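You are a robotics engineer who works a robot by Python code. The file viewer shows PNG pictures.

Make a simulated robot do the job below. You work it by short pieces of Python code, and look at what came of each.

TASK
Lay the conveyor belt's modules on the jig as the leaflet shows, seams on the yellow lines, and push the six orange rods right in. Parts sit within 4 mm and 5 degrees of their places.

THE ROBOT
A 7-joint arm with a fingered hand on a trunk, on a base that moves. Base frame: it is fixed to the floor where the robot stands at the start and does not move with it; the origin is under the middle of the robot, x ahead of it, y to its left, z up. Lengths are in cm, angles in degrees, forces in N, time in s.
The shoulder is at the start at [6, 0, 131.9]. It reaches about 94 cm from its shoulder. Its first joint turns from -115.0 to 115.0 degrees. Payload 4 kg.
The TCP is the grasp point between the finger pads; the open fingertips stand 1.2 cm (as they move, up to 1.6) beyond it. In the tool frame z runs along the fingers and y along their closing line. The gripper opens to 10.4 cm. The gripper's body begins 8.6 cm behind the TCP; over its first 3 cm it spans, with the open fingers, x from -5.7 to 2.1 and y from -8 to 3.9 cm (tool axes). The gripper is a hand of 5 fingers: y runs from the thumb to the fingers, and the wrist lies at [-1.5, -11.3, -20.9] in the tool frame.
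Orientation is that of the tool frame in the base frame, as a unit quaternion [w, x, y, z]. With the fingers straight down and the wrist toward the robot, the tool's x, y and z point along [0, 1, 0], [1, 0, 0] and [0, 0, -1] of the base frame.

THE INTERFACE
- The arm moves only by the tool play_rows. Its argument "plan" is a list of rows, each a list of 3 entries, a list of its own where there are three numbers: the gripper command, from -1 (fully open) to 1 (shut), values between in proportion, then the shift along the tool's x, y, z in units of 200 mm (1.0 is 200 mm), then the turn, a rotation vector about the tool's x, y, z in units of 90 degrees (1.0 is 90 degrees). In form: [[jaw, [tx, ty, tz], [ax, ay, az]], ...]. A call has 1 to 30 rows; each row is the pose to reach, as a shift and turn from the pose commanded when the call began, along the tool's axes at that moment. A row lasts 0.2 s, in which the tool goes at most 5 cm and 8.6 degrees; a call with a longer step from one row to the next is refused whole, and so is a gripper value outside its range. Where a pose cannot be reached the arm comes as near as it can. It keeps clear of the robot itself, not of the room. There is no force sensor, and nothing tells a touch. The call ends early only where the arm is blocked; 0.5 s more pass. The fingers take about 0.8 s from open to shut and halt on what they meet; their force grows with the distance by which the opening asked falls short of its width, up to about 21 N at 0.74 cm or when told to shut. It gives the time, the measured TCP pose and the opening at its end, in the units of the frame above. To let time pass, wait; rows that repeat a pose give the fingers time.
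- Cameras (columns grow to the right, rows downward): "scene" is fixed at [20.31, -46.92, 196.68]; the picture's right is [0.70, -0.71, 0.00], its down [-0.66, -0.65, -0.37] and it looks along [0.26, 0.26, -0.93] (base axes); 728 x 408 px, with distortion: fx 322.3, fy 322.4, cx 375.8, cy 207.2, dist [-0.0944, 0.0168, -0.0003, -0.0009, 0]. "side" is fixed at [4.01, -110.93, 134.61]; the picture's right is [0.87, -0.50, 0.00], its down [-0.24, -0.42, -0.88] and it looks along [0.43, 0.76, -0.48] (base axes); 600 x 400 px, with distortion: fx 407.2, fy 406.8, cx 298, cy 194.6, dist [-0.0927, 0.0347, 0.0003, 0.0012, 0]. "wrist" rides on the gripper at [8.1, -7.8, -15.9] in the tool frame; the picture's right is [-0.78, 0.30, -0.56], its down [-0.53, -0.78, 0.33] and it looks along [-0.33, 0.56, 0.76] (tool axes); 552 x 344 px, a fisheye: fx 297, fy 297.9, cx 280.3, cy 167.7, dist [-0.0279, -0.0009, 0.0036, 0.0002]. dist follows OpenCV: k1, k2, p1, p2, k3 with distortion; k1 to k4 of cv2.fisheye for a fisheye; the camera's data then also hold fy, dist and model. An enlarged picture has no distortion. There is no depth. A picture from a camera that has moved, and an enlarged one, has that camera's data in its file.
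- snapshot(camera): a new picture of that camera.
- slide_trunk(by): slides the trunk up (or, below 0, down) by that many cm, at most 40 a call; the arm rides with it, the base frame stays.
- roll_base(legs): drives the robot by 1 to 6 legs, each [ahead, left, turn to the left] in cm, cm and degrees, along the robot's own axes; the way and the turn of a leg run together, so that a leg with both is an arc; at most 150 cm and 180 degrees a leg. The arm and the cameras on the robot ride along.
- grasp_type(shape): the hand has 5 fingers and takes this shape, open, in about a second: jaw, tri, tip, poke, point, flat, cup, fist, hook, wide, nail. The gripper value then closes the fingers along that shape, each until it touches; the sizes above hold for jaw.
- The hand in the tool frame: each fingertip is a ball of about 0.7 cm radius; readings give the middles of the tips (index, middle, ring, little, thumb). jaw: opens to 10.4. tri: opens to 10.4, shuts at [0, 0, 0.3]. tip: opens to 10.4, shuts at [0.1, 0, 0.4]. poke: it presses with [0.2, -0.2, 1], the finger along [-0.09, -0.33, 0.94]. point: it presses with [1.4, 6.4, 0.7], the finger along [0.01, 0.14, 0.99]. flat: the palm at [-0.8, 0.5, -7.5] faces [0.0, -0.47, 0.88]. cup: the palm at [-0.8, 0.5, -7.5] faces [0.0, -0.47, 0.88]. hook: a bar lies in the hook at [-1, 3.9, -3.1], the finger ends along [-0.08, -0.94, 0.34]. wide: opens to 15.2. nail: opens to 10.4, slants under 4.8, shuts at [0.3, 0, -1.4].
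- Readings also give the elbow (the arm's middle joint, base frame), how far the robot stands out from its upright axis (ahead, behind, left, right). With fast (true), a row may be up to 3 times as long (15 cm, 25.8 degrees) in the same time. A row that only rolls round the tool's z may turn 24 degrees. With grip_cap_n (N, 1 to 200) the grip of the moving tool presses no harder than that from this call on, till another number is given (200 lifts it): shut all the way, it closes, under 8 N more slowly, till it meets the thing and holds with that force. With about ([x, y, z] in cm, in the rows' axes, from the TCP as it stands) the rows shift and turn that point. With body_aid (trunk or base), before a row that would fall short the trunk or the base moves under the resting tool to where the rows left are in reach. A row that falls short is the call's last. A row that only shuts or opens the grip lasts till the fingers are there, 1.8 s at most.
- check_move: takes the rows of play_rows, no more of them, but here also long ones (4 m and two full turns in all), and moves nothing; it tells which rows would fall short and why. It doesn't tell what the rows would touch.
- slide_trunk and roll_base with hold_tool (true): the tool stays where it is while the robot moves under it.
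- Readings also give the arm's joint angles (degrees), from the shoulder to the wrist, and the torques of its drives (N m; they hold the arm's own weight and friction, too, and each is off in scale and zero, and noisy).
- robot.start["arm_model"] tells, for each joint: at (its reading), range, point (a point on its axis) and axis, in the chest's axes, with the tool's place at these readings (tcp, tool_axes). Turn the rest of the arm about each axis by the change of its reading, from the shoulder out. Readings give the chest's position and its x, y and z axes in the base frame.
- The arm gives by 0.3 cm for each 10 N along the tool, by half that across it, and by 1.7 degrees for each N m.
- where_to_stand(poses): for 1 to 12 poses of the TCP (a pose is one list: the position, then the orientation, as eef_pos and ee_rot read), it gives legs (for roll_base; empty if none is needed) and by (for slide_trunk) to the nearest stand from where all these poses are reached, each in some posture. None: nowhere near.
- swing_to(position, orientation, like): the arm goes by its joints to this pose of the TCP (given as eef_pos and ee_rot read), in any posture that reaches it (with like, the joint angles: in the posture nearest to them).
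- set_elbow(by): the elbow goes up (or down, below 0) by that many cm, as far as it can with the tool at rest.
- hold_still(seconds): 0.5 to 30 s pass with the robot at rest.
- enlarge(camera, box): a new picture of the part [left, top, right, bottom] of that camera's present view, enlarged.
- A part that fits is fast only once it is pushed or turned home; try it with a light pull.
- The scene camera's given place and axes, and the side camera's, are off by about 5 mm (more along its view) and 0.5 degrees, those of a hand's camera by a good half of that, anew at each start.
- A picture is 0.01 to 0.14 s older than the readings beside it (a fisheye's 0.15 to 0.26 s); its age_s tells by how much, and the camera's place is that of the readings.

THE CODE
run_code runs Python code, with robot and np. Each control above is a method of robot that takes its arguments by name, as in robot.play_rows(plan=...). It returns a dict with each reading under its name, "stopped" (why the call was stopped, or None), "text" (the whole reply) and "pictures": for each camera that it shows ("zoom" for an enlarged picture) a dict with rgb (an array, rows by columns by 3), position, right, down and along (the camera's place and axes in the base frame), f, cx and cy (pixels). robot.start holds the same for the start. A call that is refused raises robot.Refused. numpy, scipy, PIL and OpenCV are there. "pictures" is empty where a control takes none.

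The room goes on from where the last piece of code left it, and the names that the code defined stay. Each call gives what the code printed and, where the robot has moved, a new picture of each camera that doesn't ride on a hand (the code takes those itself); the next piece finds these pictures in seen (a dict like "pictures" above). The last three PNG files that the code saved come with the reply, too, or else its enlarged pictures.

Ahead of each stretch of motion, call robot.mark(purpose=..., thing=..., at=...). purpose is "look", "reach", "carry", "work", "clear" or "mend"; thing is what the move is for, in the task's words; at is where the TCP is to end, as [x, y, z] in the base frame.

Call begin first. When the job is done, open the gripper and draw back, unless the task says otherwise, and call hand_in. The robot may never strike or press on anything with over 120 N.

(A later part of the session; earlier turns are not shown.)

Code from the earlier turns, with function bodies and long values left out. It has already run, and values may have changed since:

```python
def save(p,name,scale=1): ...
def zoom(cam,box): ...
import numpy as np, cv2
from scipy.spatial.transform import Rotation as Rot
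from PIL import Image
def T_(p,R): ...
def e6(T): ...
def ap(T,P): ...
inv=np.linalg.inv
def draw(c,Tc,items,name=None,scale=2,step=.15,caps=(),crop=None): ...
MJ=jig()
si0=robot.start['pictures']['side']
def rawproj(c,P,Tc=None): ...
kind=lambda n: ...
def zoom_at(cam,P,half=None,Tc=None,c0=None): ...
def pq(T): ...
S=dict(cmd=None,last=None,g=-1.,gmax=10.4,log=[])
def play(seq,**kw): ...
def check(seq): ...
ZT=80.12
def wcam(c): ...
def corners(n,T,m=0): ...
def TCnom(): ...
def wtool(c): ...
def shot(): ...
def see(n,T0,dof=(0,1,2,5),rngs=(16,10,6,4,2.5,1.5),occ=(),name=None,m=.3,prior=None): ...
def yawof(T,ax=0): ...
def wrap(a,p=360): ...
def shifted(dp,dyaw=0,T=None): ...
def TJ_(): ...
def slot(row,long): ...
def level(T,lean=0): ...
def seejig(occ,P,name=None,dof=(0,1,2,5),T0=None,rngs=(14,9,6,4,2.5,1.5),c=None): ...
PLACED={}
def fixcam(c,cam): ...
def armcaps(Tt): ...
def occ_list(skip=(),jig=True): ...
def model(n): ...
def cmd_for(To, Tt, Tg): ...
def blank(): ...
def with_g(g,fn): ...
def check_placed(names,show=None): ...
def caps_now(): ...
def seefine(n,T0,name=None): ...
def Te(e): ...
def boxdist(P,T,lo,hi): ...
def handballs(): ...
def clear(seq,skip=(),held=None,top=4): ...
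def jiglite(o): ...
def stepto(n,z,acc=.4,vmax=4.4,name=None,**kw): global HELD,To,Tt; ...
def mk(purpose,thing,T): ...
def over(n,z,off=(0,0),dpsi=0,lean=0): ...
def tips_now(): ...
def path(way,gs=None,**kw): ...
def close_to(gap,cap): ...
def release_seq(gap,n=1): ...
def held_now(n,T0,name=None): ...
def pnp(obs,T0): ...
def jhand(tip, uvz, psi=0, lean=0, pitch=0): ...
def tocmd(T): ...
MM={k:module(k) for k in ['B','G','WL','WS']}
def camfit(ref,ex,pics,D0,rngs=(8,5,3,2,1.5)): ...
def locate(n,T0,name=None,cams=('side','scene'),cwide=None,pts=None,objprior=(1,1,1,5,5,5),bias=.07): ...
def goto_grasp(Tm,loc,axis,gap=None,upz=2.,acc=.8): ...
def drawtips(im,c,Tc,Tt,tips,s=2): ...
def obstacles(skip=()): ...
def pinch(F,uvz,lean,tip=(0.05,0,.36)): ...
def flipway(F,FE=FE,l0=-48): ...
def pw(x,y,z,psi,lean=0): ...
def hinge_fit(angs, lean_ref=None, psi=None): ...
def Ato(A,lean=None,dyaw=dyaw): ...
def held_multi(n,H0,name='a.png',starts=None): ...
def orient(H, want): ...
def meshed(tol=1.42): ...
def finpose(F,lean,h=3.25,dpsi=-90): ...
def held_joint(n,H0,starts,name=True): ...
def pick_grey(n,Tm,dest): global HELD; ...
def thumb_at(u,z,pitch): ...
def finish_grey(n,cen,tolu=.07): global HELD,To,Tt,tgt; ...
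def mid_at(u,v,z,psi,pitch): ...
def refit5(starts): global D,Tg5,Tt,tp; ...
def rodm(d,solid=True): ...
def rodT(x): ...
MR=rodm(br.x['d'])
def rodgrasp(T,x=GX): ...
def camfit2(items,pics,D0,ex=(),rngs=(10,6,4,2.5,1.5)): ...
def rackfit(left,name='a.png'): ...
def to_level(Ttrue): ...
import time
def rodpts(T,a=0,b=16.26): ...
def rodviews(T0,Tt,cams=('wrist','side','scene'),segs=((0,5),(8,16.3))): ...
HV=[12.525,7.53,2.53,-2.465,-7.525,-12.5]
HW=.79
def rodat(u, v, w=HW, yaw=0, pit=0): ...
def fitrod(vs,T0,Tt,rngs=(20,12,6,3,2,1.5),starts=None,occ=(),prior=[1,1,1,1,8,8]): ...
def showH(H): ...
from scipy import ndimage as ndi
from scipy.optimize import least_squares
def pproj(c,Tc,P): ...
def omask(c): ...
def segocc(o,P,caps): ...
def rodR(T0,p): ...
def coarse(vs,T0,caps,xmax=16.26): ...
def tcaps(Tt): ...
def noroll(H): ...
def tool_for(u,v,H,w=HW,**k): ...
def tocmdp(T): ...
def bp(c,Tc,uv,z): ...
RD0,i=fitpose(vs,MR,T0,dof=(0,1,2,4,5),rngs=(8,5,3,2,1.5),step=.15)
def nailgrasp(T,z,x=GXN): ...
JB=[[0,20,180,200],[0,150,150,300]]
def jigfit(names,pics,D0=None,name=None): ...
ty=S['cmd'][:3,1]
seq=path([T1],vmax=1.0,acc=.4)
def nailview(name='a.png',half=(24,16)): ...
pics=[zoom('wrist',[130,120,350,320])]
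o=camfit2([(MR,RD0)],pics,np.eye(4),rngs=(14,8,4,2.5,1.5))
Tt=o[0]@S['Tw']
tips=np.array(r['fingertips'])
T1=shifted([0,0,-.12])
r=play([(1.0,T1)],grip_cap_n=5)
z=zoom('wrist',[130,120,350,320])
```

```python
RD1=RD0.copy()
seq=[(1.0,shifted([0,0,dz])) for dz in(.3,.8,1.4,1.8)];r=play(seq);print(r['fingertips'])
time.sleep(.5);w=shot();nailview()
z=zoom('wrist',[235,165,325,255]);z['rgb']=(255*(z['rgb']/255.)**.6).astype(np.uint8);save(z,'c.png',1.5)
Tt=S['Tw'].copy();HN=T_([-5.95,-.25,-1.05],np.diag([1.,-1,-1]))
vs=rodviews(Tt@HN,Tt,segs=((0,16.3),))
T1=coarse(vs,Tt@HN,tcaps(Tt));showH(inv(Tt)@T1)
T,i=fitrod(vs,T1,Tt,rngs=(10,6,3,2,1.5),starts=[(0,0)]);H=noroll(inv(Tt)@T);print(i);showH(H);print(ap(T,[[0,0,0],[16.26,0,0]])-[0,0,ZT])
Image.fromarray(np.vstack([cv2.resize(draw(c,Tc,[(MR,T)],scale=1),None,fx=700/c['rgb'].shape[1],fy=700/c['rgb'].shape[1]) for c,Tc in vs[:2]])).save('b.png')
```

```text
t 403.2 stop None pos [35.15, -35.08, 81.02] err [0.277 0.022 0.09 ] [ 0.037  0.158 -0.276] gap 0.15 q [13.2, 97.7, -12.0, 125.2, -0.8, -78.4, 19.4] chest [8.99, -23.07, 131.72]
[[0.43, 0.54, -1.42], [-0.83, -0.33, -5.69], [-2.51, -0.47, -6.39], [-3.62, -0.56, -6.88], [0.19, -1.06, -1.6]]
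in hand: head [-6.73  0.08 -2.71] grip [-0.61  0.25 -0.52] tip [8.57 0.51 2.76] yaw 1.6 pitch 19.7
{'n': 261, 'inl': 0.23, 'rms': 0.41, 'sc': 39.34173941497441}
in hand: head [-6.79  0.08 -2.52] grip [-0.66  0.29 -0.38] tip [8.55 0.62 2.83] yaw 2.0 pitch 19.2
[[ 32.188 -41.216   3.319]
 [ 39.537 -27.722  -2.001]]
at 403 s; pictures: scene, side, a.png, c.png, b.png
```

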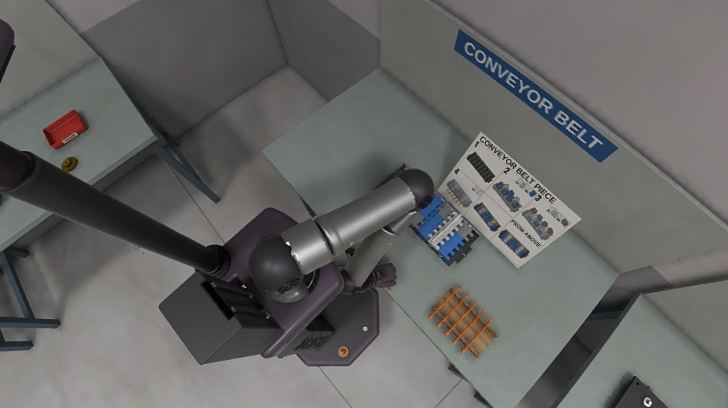

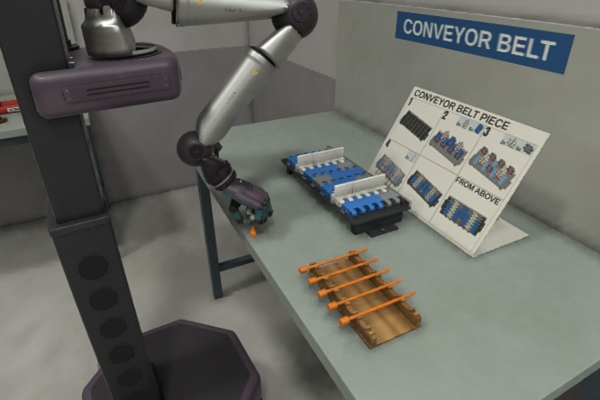

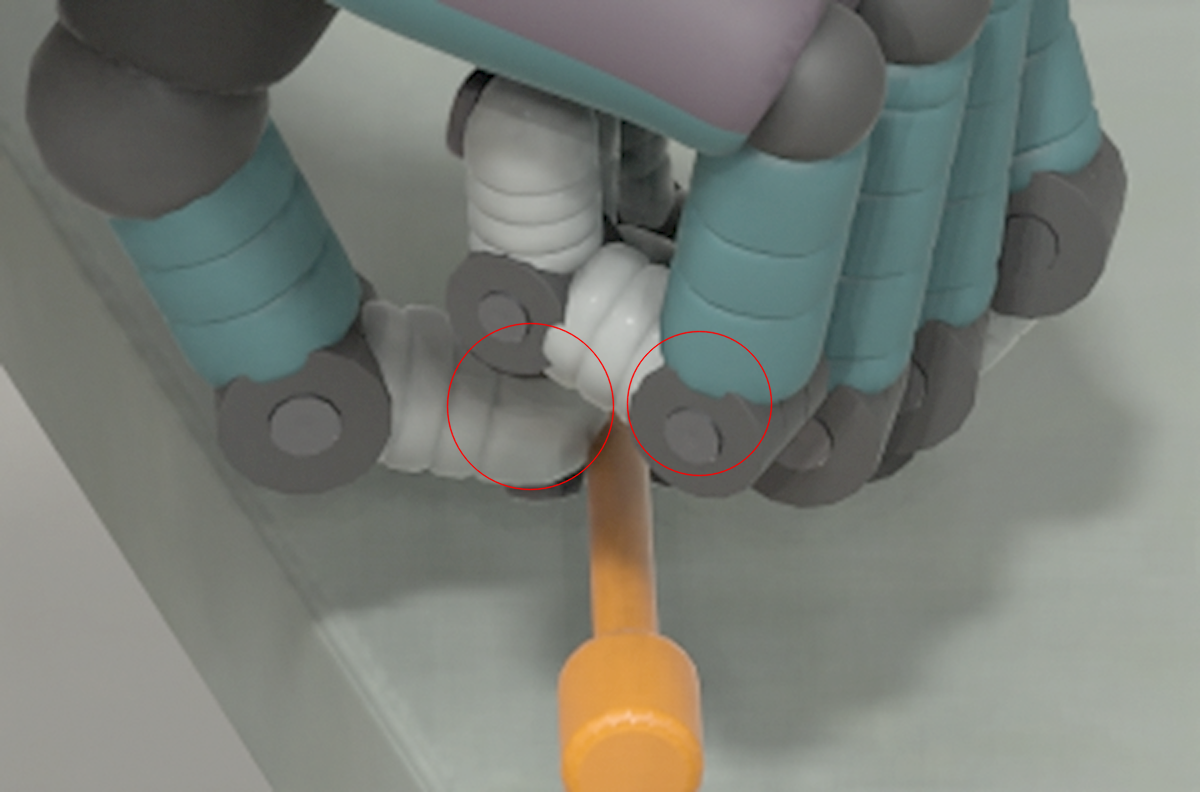

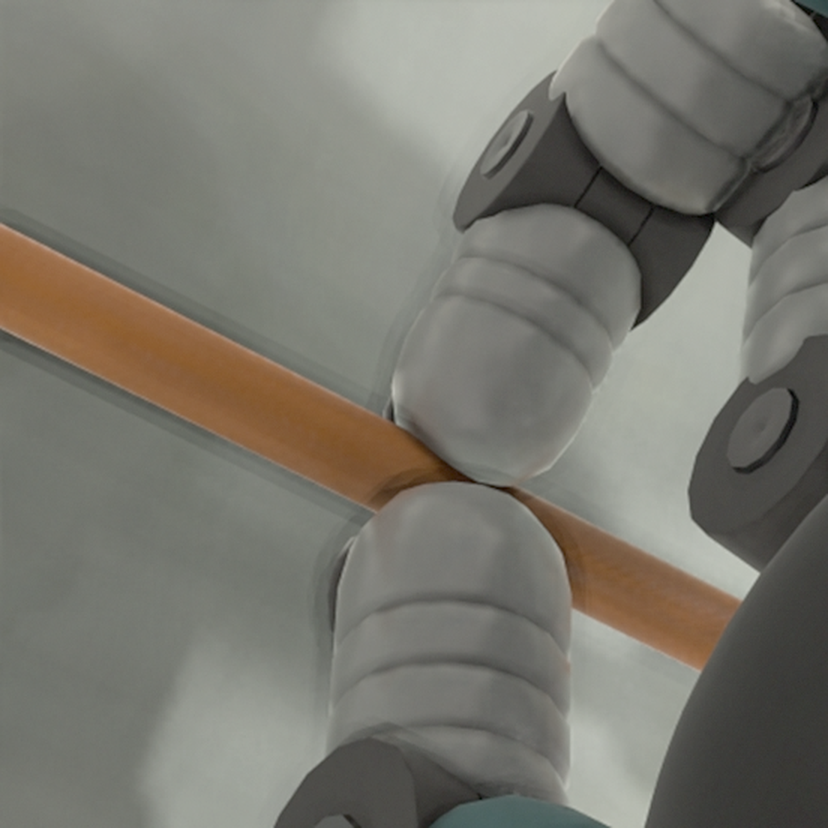

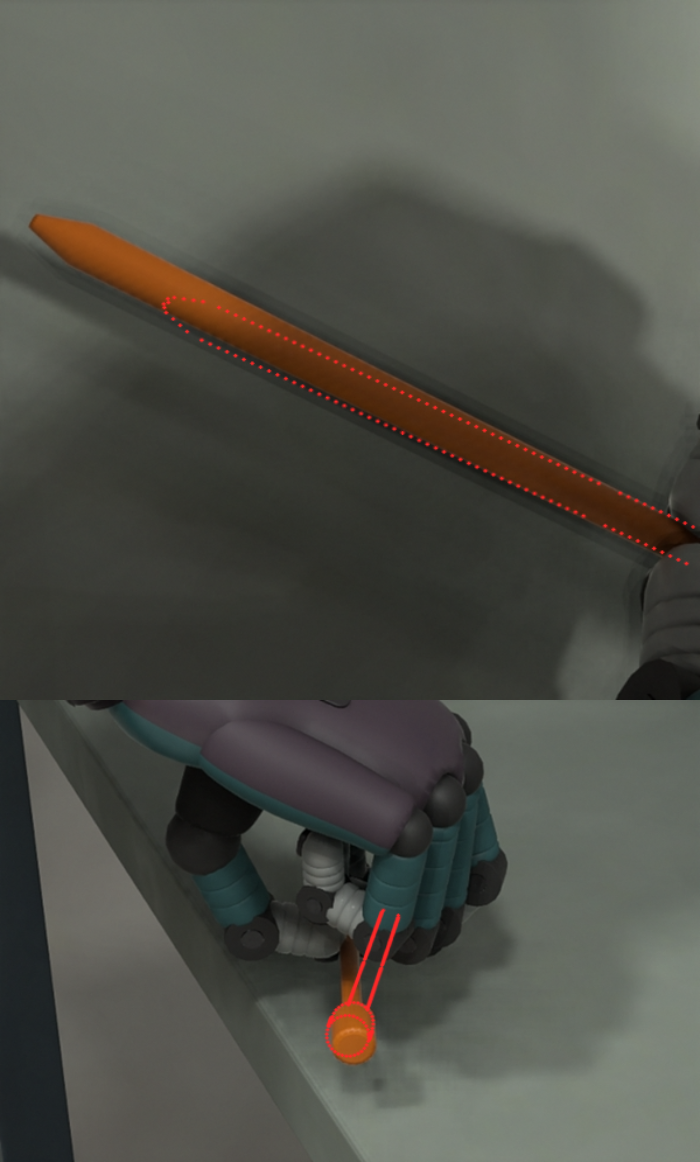

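```python
caps_old=caps_now
def caps_now():
    if S['last'].get('shape')!='nail': return caps_old()
    tips=np.array(S['last']['fingertips']);T=S['Tw'];th=tips[4];ix=tips[0]
    ip=th+[0,-2.2,-.1];mp=np.array([.3,-4.9,-4.5]);cm=np.array([.6,-1.9,-10.5])
    C=[(th,ip,.92),(ip,mp,1.0),(mp,cm,1.7),(np.array([.3,-1.5,-12]),np.array([0,-5,-14.]),2.2),(np.array([-2,-1.,-10.5]),np.array([-2,-5,-14.]),2.4)]
    dp=ix+[.15,1.8,-.5];pp=np.array([.9,ix[1]*.6+3.6,-4.])
    C+=[(ix,dp,.85),(dp,pp,.9),(pp,np.array([1.2,1.6,-8.4]),1.1),(np.array([1.2,1.6,-8.4]),np.array([.2,-5,-14.5]),1.5)]
    mc=np.array([[-.9,2.2,-8.4],[-2.9,2,-8.5],[-4.6,1.3,-9.]])
    for t,m in zip(tips[1:4],mc):
        k=m+[.2,.6,4.5];C+=[(t,k+[0,-2.4,.2],.85),(k+[0,-2.4,.2],k,.95),(k,m,1.15),(m,np.array([m[0]*.6-.5,-5,-14.5]),1.5)]
    return [(ap(T,a),ap(T,b),r) for a,b,r in C]
def coarse(vs,T0,caps,xmax=16.26,verbose=False):
    xs=np.r_[np.linspace(.25,1.3,5),np.linspace(1.9,15.5,24)];xs=xs[xs<xmax];rs=np.where(xs<1.5,.63,.29);A=np.c_[xs,0*xs,0*xs];dat=[];pts=[]
    for c,Tc in vs:
        m=omask(c);m=ndi.binary_opening(m,iterations=1);din=ndi.distance_transform_edt(m);sd=ndi.distance_transform_edt(~m)-din
        P=ap(T0,A);uv,z=pproj(c,Tc,P);h,w_=m.shape
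        ok=~segocc(Tc[:3,3],P,caps)&(uv[:,0]>8)&(uv[:,0]<w_-8)&(uv[:,1]>8)&(uv[:,1]<h-8)
        dat.append((c,Tc,sd,ok));yy,xx=np.nonzero(m);X=np.c_[xx,yy]
        if not len(X):continue
        if ok[-1] and ok[-2] and xmax>16:
            e,ze=pproj(c,Tc,ap(T0,[[16.26,0,0],[14,0,0]]));d=e[0]-e[1];d/=np.linalg.norm(d);nr=np.linalg.norm(X-e[0],axis=1)*ze[0]/c['f']<2.0
            if nr.sum()>10:
                s=X[nr]@d;q=X[nr][s>s.max()-1.5].mean(0)
                if np.linalg.norm(q-e[0])*ze[0]/c['f']<1.85:pts.append((c,Tc,16.26,q))
        if ok[2]:
            nr=np.linalg.norm(X-uv[2],axis=1)*z[2]/c['f']<2.0
            if nr.sum()>10:
                dd=din[yy[nr],xx[nr]]
                if dd.max()*z[2]/c['f']>.5:pts.append((c,Tc,.75,X[nr][dd>dd.max()-1.5].mean(0)))
    def f(p):
        T=rodR(T0,p);P=ap(T,A);o=[]
        for c,Tc,sd,ok in dat:
            uv,z=pproj(c,Tc,P[ok]);o.append((ndi.map_coordinates(sd,uv[:,::-1].T,order=1,mode='nearest')*z/c['f']+rs[ok])/.15)
        for c,Tc,x,q in pts:
            uv,z=pproj(c,Tc,ap(T,[[x,0,0]]));o+=[(uv[0]-q)*z[0]/c['f']/.1]*4
        return np.r_[np.concatenate(o),p[:3]/[.2,.2,.2],p[3:]/6]
    best=None
    for ya,pi in((0,0),(4,0),(-4,0),(0,4),(0,-4)):
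        s=least_squares(f,[0,0,0,ya,pi],loss='soft_l1',x_scale=[.1,.1,.1,1,1],max_nfev=40)
        if best is None or s.cost<best.cost:best=s
    if verbose:print(len(pts),best.cost)
    return rodR(T0,best.x)
def mosaic(vs,items,caps=(),name='b.png',W=620):
    ims=[draw(c,Tc,items,scale=W/c['rgb'].shape[1],caps=caps) for c,Tc in vs];h=max(i.shape[0] for i in ims)
    ims=[np.pad(i,((0,h-i.shape[0]),(0,0),(0,0))) for i in ims]
    Image.fromarray(np.hstack(ims)).save(name)
T1=coarse(vs,Tt@HN,tcaps(Tt),verbose=True);showH(inv(Tt)@T1)
T,i=fitrod(vs,T1,Tt,rngs=(8,5,3,2,1.5),starts=[(0,0)]);H=noroll(inv(Tt)@T);print(i);showH(H);print(ap(T,[[0,0,0],[16.26,0,0]])-[0,0,ZT])
mosaic(vs,[(MR,T)],tcaps(Tt))
```

```text
3 173.82587885289695
in hand: head [-6.18  0.15 -1.71] grip [ 0.27 -0.15 -1.03] tip [ 9.97 -0.59 -0.01] yaw -2.6 pitch 6.0
{'n': 242, 'inl': 0.53, 'rms': 0.31, 'sc': 112.9357971059306}
in hand: head [-5.96  0.18 -1.55] grip [ 0.52 -0.31 -1.32] tip [10.24 -1.04 -0.96] yaw -4.3 pitch 2.1
[[ 32.654 -40.515   2.353]
 [ 38.829 -25.482   1.804]]
at 403 s; pictures: b.png
```

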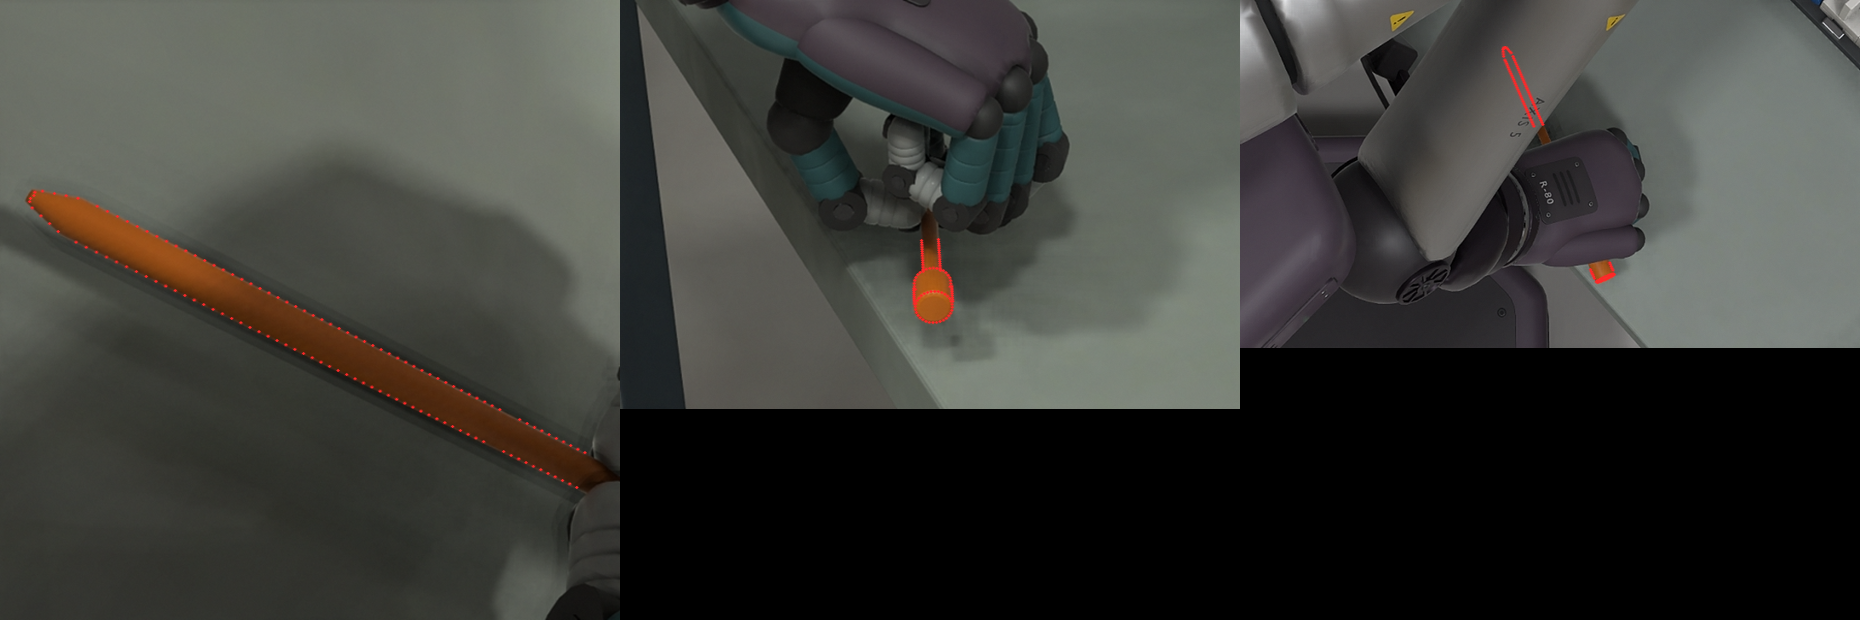

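```python
OFF=np.array([.26,-.08,.15])
def cmdof(T): C=T.copy();C[:3,3]-=OFF;return C
Tpre=tool_for(-9.2,HV[0],H);print(e6(Tpre))
from scipy.spatial.transform import Slerp
def mixT(A,B,s,sr=None):
    R=Slerp([0,1],Rot.from_matrix([A[:3,:3],B[:3,:3]]))(s if sr is None else sr).as_matrix();return T_(A[:3,3]*(1-s)+B[:3,3]*s,R)
C=cmdof(Tpre);M_=mixT(S['cmd'],C,.55);M_[:3,3]+=[1.2,-.5,-.8]
seq=path([M_,C],vmax=1.3,wmax=4,acc=.2,blend=5);print(len(seq));check(seq)
print(np.round([np.r_[ap(inv(TJ_())@T@H,[16.26,0,0]),ap(T@H,[0,0,0])] for g,T in seq[::3]],1))
mk('carry','orange rod',Tpre);r=play(seq);print(r['fingertips'])
time.sleep(.3);w=shot();save(w,'a.png',2)
z=zoom_at('side',rodpts(S['Tw']@H,0,20));save(z,'b.png',1.5)
```

```text
[  43.846  -17.45    84.042 -179.844   -2.081   -7.663]
25
25 rows: every row is in reach
fingertips at the last pose, as now bent (base frame): [[44.0, -17.9, 85.4], [42.8, -17.0, 89.6], [41.1, -16.6, 90.3], [39.9, -16.3, 90.7], [44.0, -16.3, 85.6]]
[[-24.2   4.   -2.7  32.4 -40.4  82.5]
 [-22.9   4.8  -2.6  32.7 -39.2  82.6]
 [-20.    6.4  -2.3  33.3 -36.4  82.7]
 [-16.7   8.   -2.   34.2 -32.8  83. ]
 [-13.9   9.3  -1.6  35.2 -29.   83.2]
 [-11.8  10.5  -0.9  36.  -24.9  83.8]
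 [-10.4  11.6  -0.1  36.7 -20.6  84.6]
 [ -9.7  12.4   0.5  37.4 -17.7  85.1]
 [ -9.5  12.6   0.6  37.6 -16.8  85.2]]
t 408.6 stop None pos [43.75, -17.34, 84.02] err [0.164 0.03  0.128] [-0.137 -0.081 -0.023] gap 0.15 q [8.1, 90.8, 38.5, 105.3, 83.5, -76.7, 17.9] chest [8.97, -23.03, 131.62]
[[0.43, 0.54, -1.42], [-0.83, -0.33, -5.69], [-2.51, -0.47, -6.39], [-3.62, -0.56, -6.88], [0.19, -1.06, -1.6]]
at 409 s; pictures: scene, side, a.png, b.png
```

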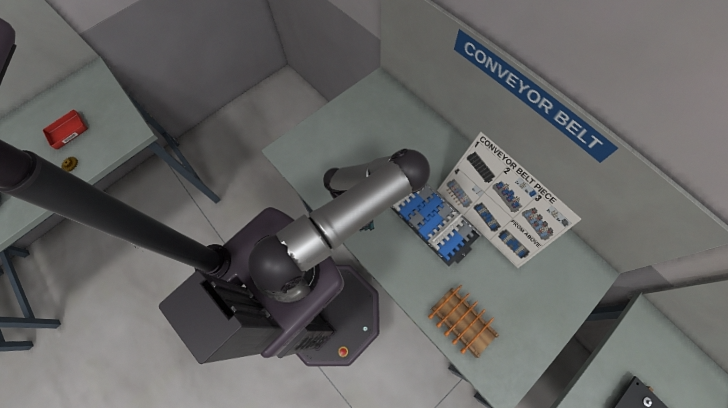

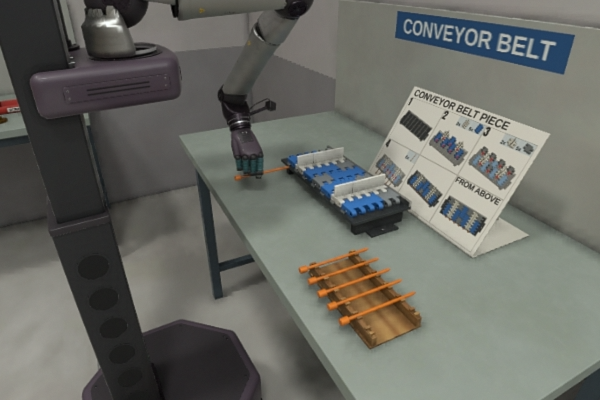

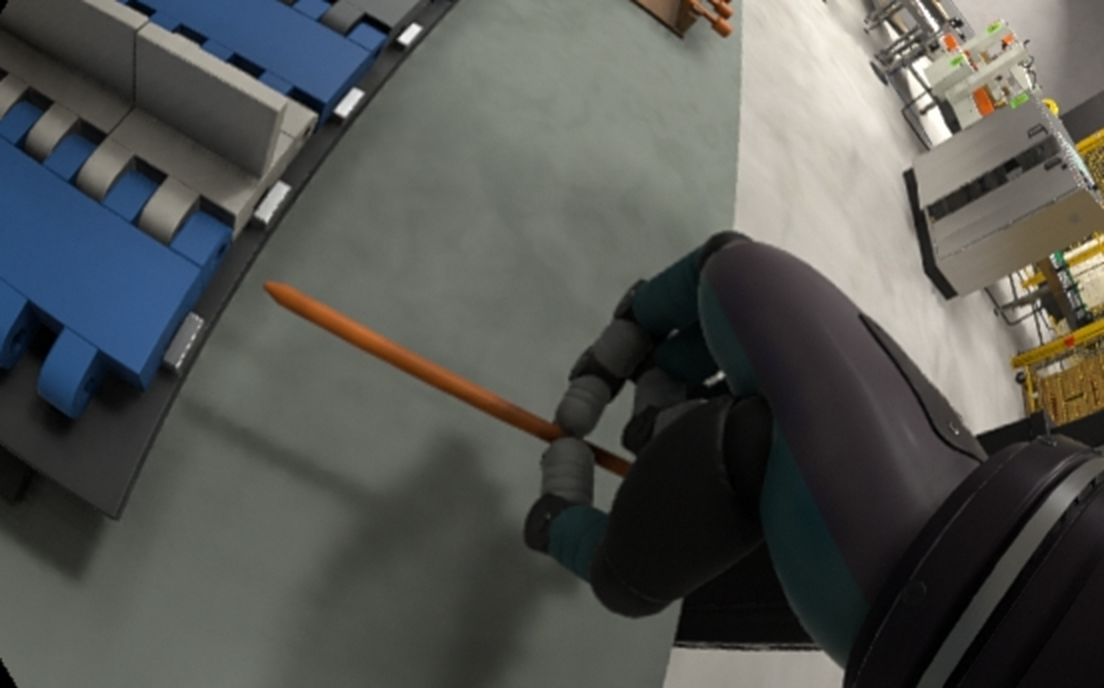

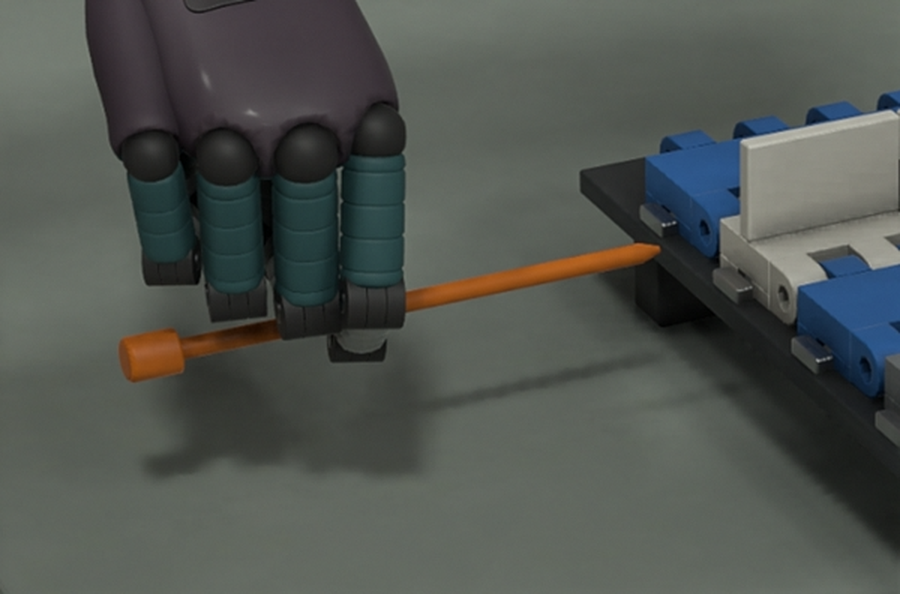

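```python
ROWN=[['B1','G2'],['WS1','WL2'],['B4','G1'],['G3','B3'],['B5','G4'],['WS2','WL1'],['B2','G5']]
def near_names(k): return [n for r_ in ROWN[max(0,k-1):k+3] for n in r_ if PLACED[n][0,3]<3]
def measure(k,H,D0=None,xmax=16.26,JBx=None,name='b.png'):
    global Tt
    w=shot();TJ=TJ_();T0=S['Tw']@H
    pics=[zoom('wrist',b) for b in (JBx or JB)]
    best=None
    for d in([D0] if D0 is not None else [])+[T_(d,np.eye(3)) for d in([0.05,0,.05],[.2,-.1,.1],[-.15,0,0],[0,.2,0],[0,-.2,0],[0,0,.2],[0,0,-.2])]:
        o=camfit(near_names(k),[(MR,d@T0)],pics,d)
        if best is None or o[2]>best[2]:best=o
        if o[2]>.66:break
    D,dv,inl=best;Tt=D@S['Tw'];T0=Tt@H;print('camfit',dv,inl,'off',(Tt[:3,3]-S['cmd'][:3,3]).round(2))
    c=zoom_at('wrist',rodpts(T0,6,min(17.5,xmax+1.2)),Tc=D@wcam(w),c0=w);vs=[(c,D@wcam(c))]
    for a,b in((0,7),(8,min(19,xmax+2.5))):
        c=zoom_at('side',rodpts(T0,a,b));vs.append((c,fixcam(c,'side')))
    cp=tcaps(Tt);oc=[(m,T) for m,T in occ_list() if m is not MJ and np.linalg.norm(T[:3,3]-ap(TJ,[-7.5,HV[k],.8]))<8] if xmax<16 else ()
    T1=coarse(vs,T0,cp,xmax);T,i=fitrod(vs,T1,Tt,rngs=(8,5,3,2,1.5),starts=[(0,0)],occ=oc);H=noroll(inv(Tt)@T);print(i);showH(H)
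    J=inv(TJ)@T;P=ap(J,[[0,0,0],[6.4,0,0],[16.26,0,0]])-[0,HV[k],HW];print('vs hole line: head',P[0].round(2),'grip',P[1].round(2),'tip',P[2].round(2))
    if name: mosaic(vs,[(MR,T)]+[(MM[kind(n)],TJ@PLACED[n]) for n in(ROWN[k][0],ROWN[k+1][0])],cp,name)
    return H,D,vs
H,D,vs=measure(0,H)
TJ=TJ_();hole=ap(TJ,[[-7.6,HV[0],HW]])
z=zoom('side',[int(a) for a in np.r_[rawproj(si0,hole,fixcam(si0,'side'))[0]-[20,12],rawproj(si0,hole,fixcam(si0,'side'))[0]+[16,12]]])
def markhole(c,Tc,k,T,name,sc=2):
    im=cv2.resize(c['rgb'],None,fx=sc,fy=sc,interpolation=cv2.INTER_CUBIC);im=(255*(im/255.)**.7).astype(np.uint8);TJ=TJ_()
    uf=(ap(PLACED[ROWN[k][0]],[0,0,0])[0]-(4.95 if kind(ROWN[k][0]) in('B','WL') else 2.45))
    a=np.linspace(0,2*np.pi,24)
    for P,col in((ap(TJ,np.c_[uf+0*a,HV[k]+.35*np.cos(a),HW+.35*np.sin(a)]),(255,255,0)),(ap(TJ,[[u,HV[k],HW] for u in np.arange(-12,uf,.25)]),(0,255,0)),(ap(T,[[x,0,0] for x in np.arange(13,18.5,.25)]),(255,0,0))):
        for q in pproj(c,Tc,P)[0]:cv2.circle(im,tuple(int(x) for x in (q+.5)*sc),1,col,-1)
    Image.fromarray(im).save(name)
markhole(z,fixcam(z,'side'),0,Tt@H,'a.png')
z=zoom('wrist',[80,95,160,175]);markhole(z,D@wcam(z),0,Tt@H,'c.png')
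```

```text
camfit [-0.079 -0.307 -0.029 -0.04  -0.064  0.598] 0.71 off [ 0.25 -0.26  0.06]
{'n': 378, 'inl': 0.88, 'rms': 0.22, 'sc': 309.1917567962733}
in hand: head [-5.9   0.17 -1.57] grip [ 0.57 -0.32 -1.28] tip [10.3  -1.07 -0.85] yaw -4.4 pitch 2.5
vs hole line: head [-25.41  -0.23  -0.08] grip [-19.01  -0.16  -0.13] tip [-9.15 -0.04 -0.19]
at 409 s; pictures: b.png, a.png, c.png
```

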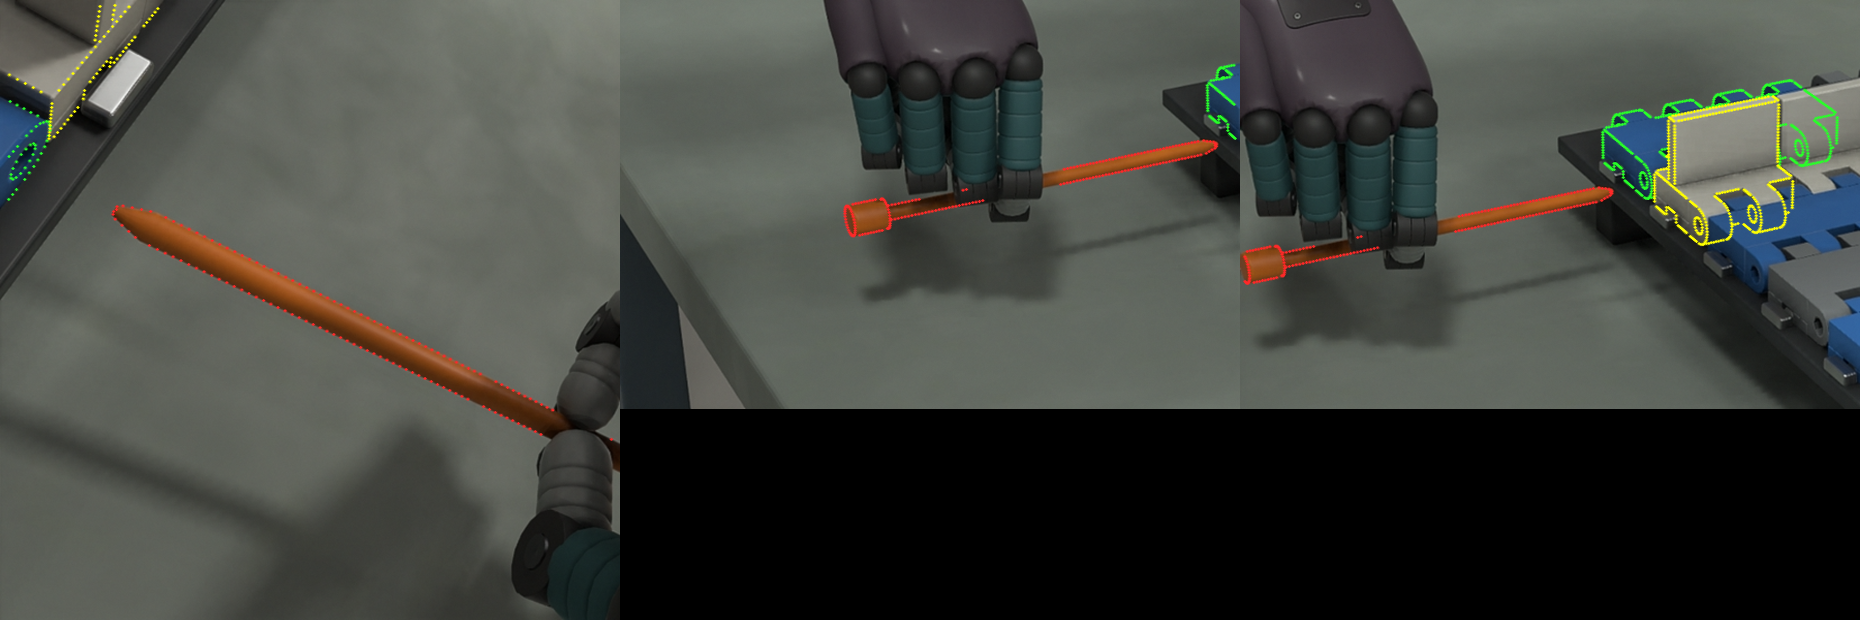

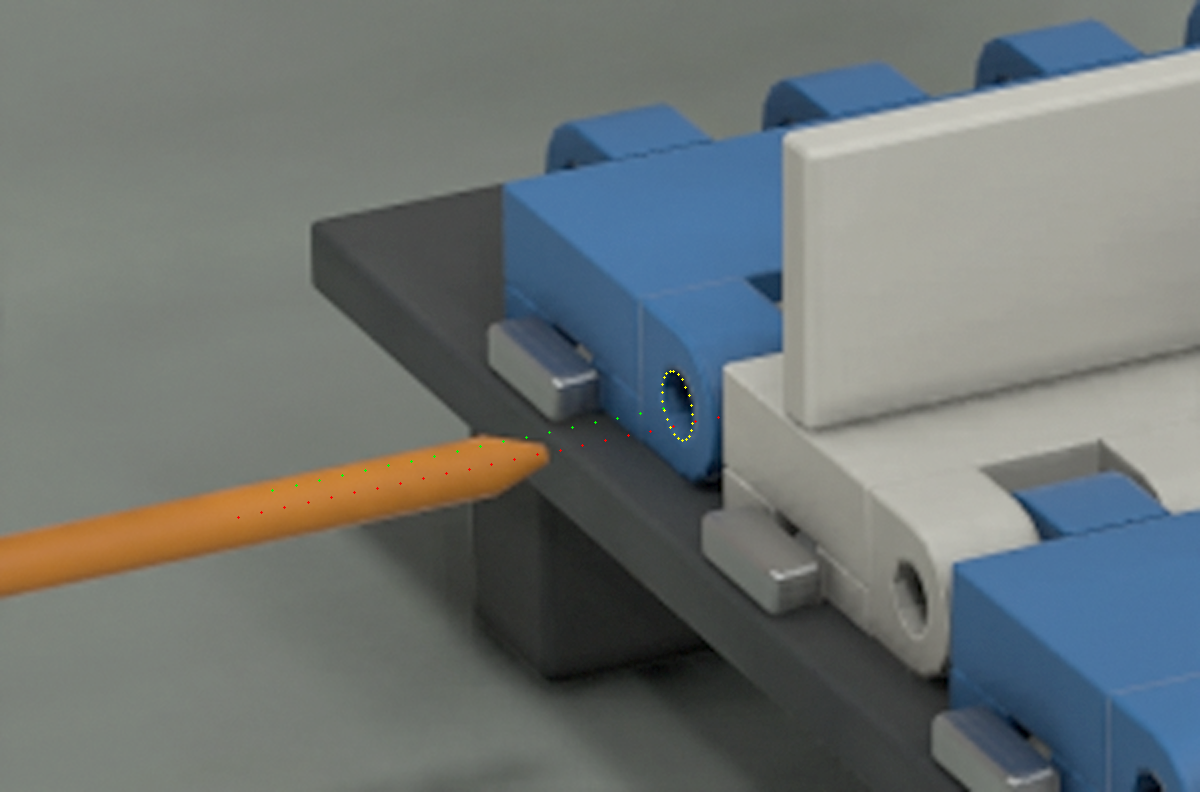

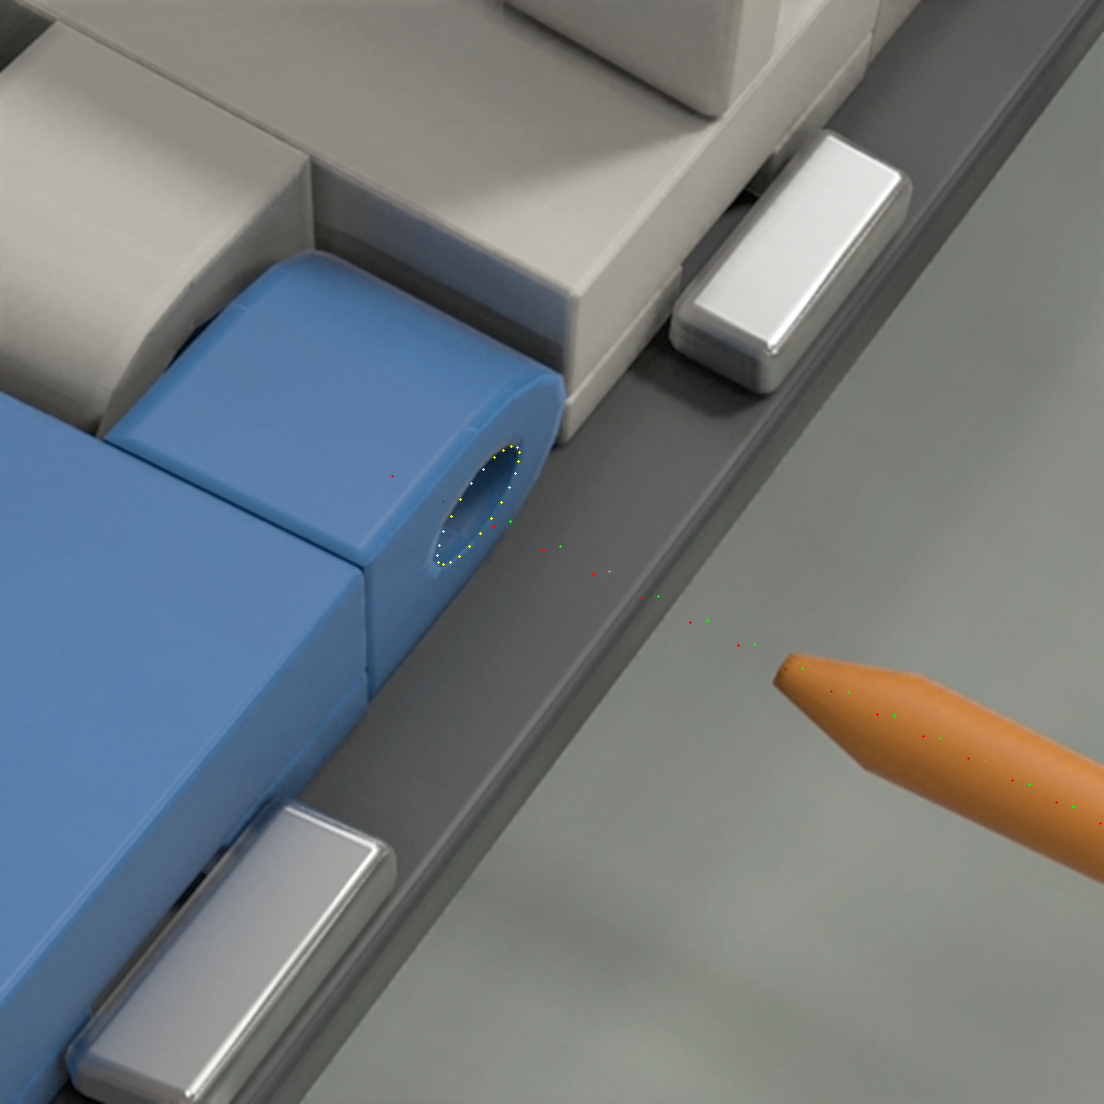

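```python
def rel(T): return T_(S['cmd'][:3,3]+T[:3,3]-Tt[:3,3],T[:3,:3]@Tt[:3,:3].T@S['cmd'][:3,:3])
Tend=tool_for(0.4,HV[0],H);mk('work','orange rod',Tend)
seq=path([rel(tool_for(-7.95,HV[0],H))],vmax=.5,acc=.25);print(len(seq));r=play(seq)
time.sleep(.3);H,D,vs=measure(0,H,D,name=None)
def holepics(k,T,D):
    hole=ap(TJ_(),[[-7.6,HV[k],HW]]);q=rawproj(si0,hole,fixcam(si0,'side'))[0]
    z=zoom('side',[int(a) for a in np.r_[q-[20,12],q+[16,12]]]);markhole(z,fixcam(z,'side'),k,T,'a.png',1.5)
    q=rawproj(S['w'],hole,D@wcam(S['w']))[0];z=zoom('wrist',[int(max(a,0)) for a in np.r_[q-[35,35],q+[45,45]]]);markhole(z,D@wcam(z),k,T,'c.png',1.3)
holepics(0,Tt@H,D)
```

```text
5
t 409.9 stop None pos [44.92, -17.26, 84.03] err [0.124 0.013 0.018] [0.062 0.186 0.057] gap 0.15 q [8.6, 90.3, 38.9, 103.9, 84.1, -76.5, 16.4] chest [8.97, -23.03, 131.62]
camfit [-0.059 -0.168 -0.011 -0.058 -0.046  0.01 ] 0.69 off [ 0.15 -0.19  0.06]
{'n': 385, 'inl': 0.88, 'rms': 0.24, 'sc': 307.36434068328657}
in hand: head [-5.82  0.2  -1.48] grip [ 0.65 -0.31 -1.23] tip [10.38 -1.08 -0.84] yaw -4.5 pitch 2.3
vs hole line: head [-24.23   0.07  -0.06] grip [-17.83   0.04  -0.05] tip [-7.97 -0.02 -0.04]
at 410 s; pictures: scene, side, a.png, c.png
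```

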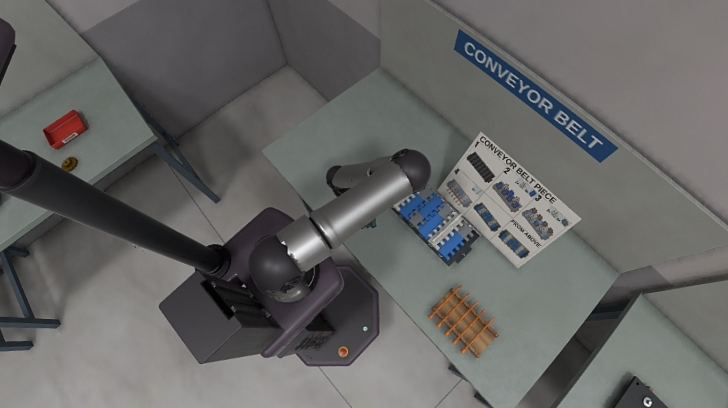

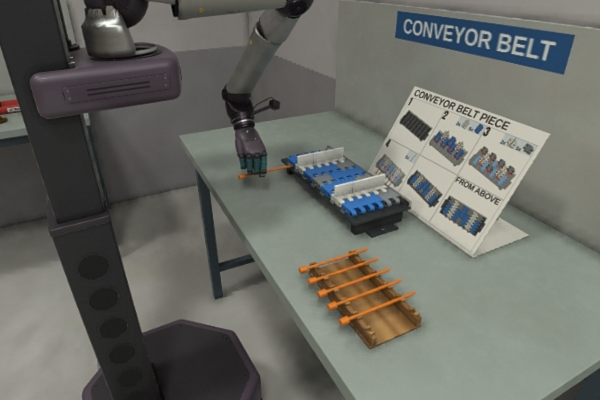

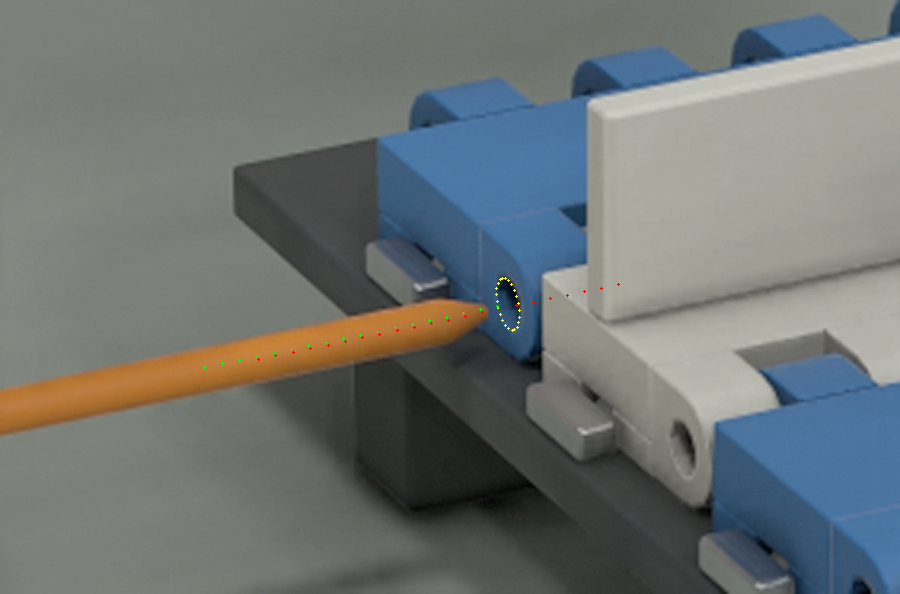

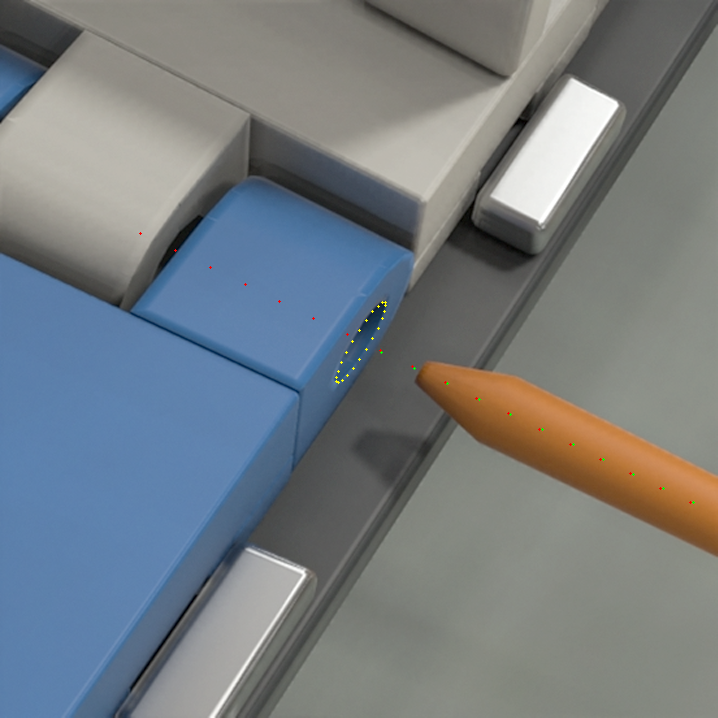

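```python
seq=path([rel(tool_for(0.3,HV[0],H))],vmax=.8,acc=.15);print(len(seq));r=play(seq);print(r['fingertips'])
time.sleep(.3);w=shot();save(w,'a.png',2)
z=zoom_at('side',rodpts(S['Tw']@H,0,16));save(z,'b.png',1.5)
z=zoom('wrist',[200,140,330,270]);save(z,'c.png',1.5)
```

```text
16
t 413.3 stop None pos [53.09, -17.79, 84.11] err [0.044 0.012 0.042] [ 0.211  0.09  -0.281] gap 0.09 q [9.6, 90.0, 40.4, 91.4, 87.0, -77.1, 2.4] chest [8.97, -23.05, 131.77]
[[0.52, 0.38, -1.4], [-0.83, -0.33, -5.69], [-2.51, -0.47, -6.39], [-3.62, -0.56, -6.88], [0.27, -1.06, -1.47]]
at 413 s; pictures: scene, side, a.png, b.png, c.png
```

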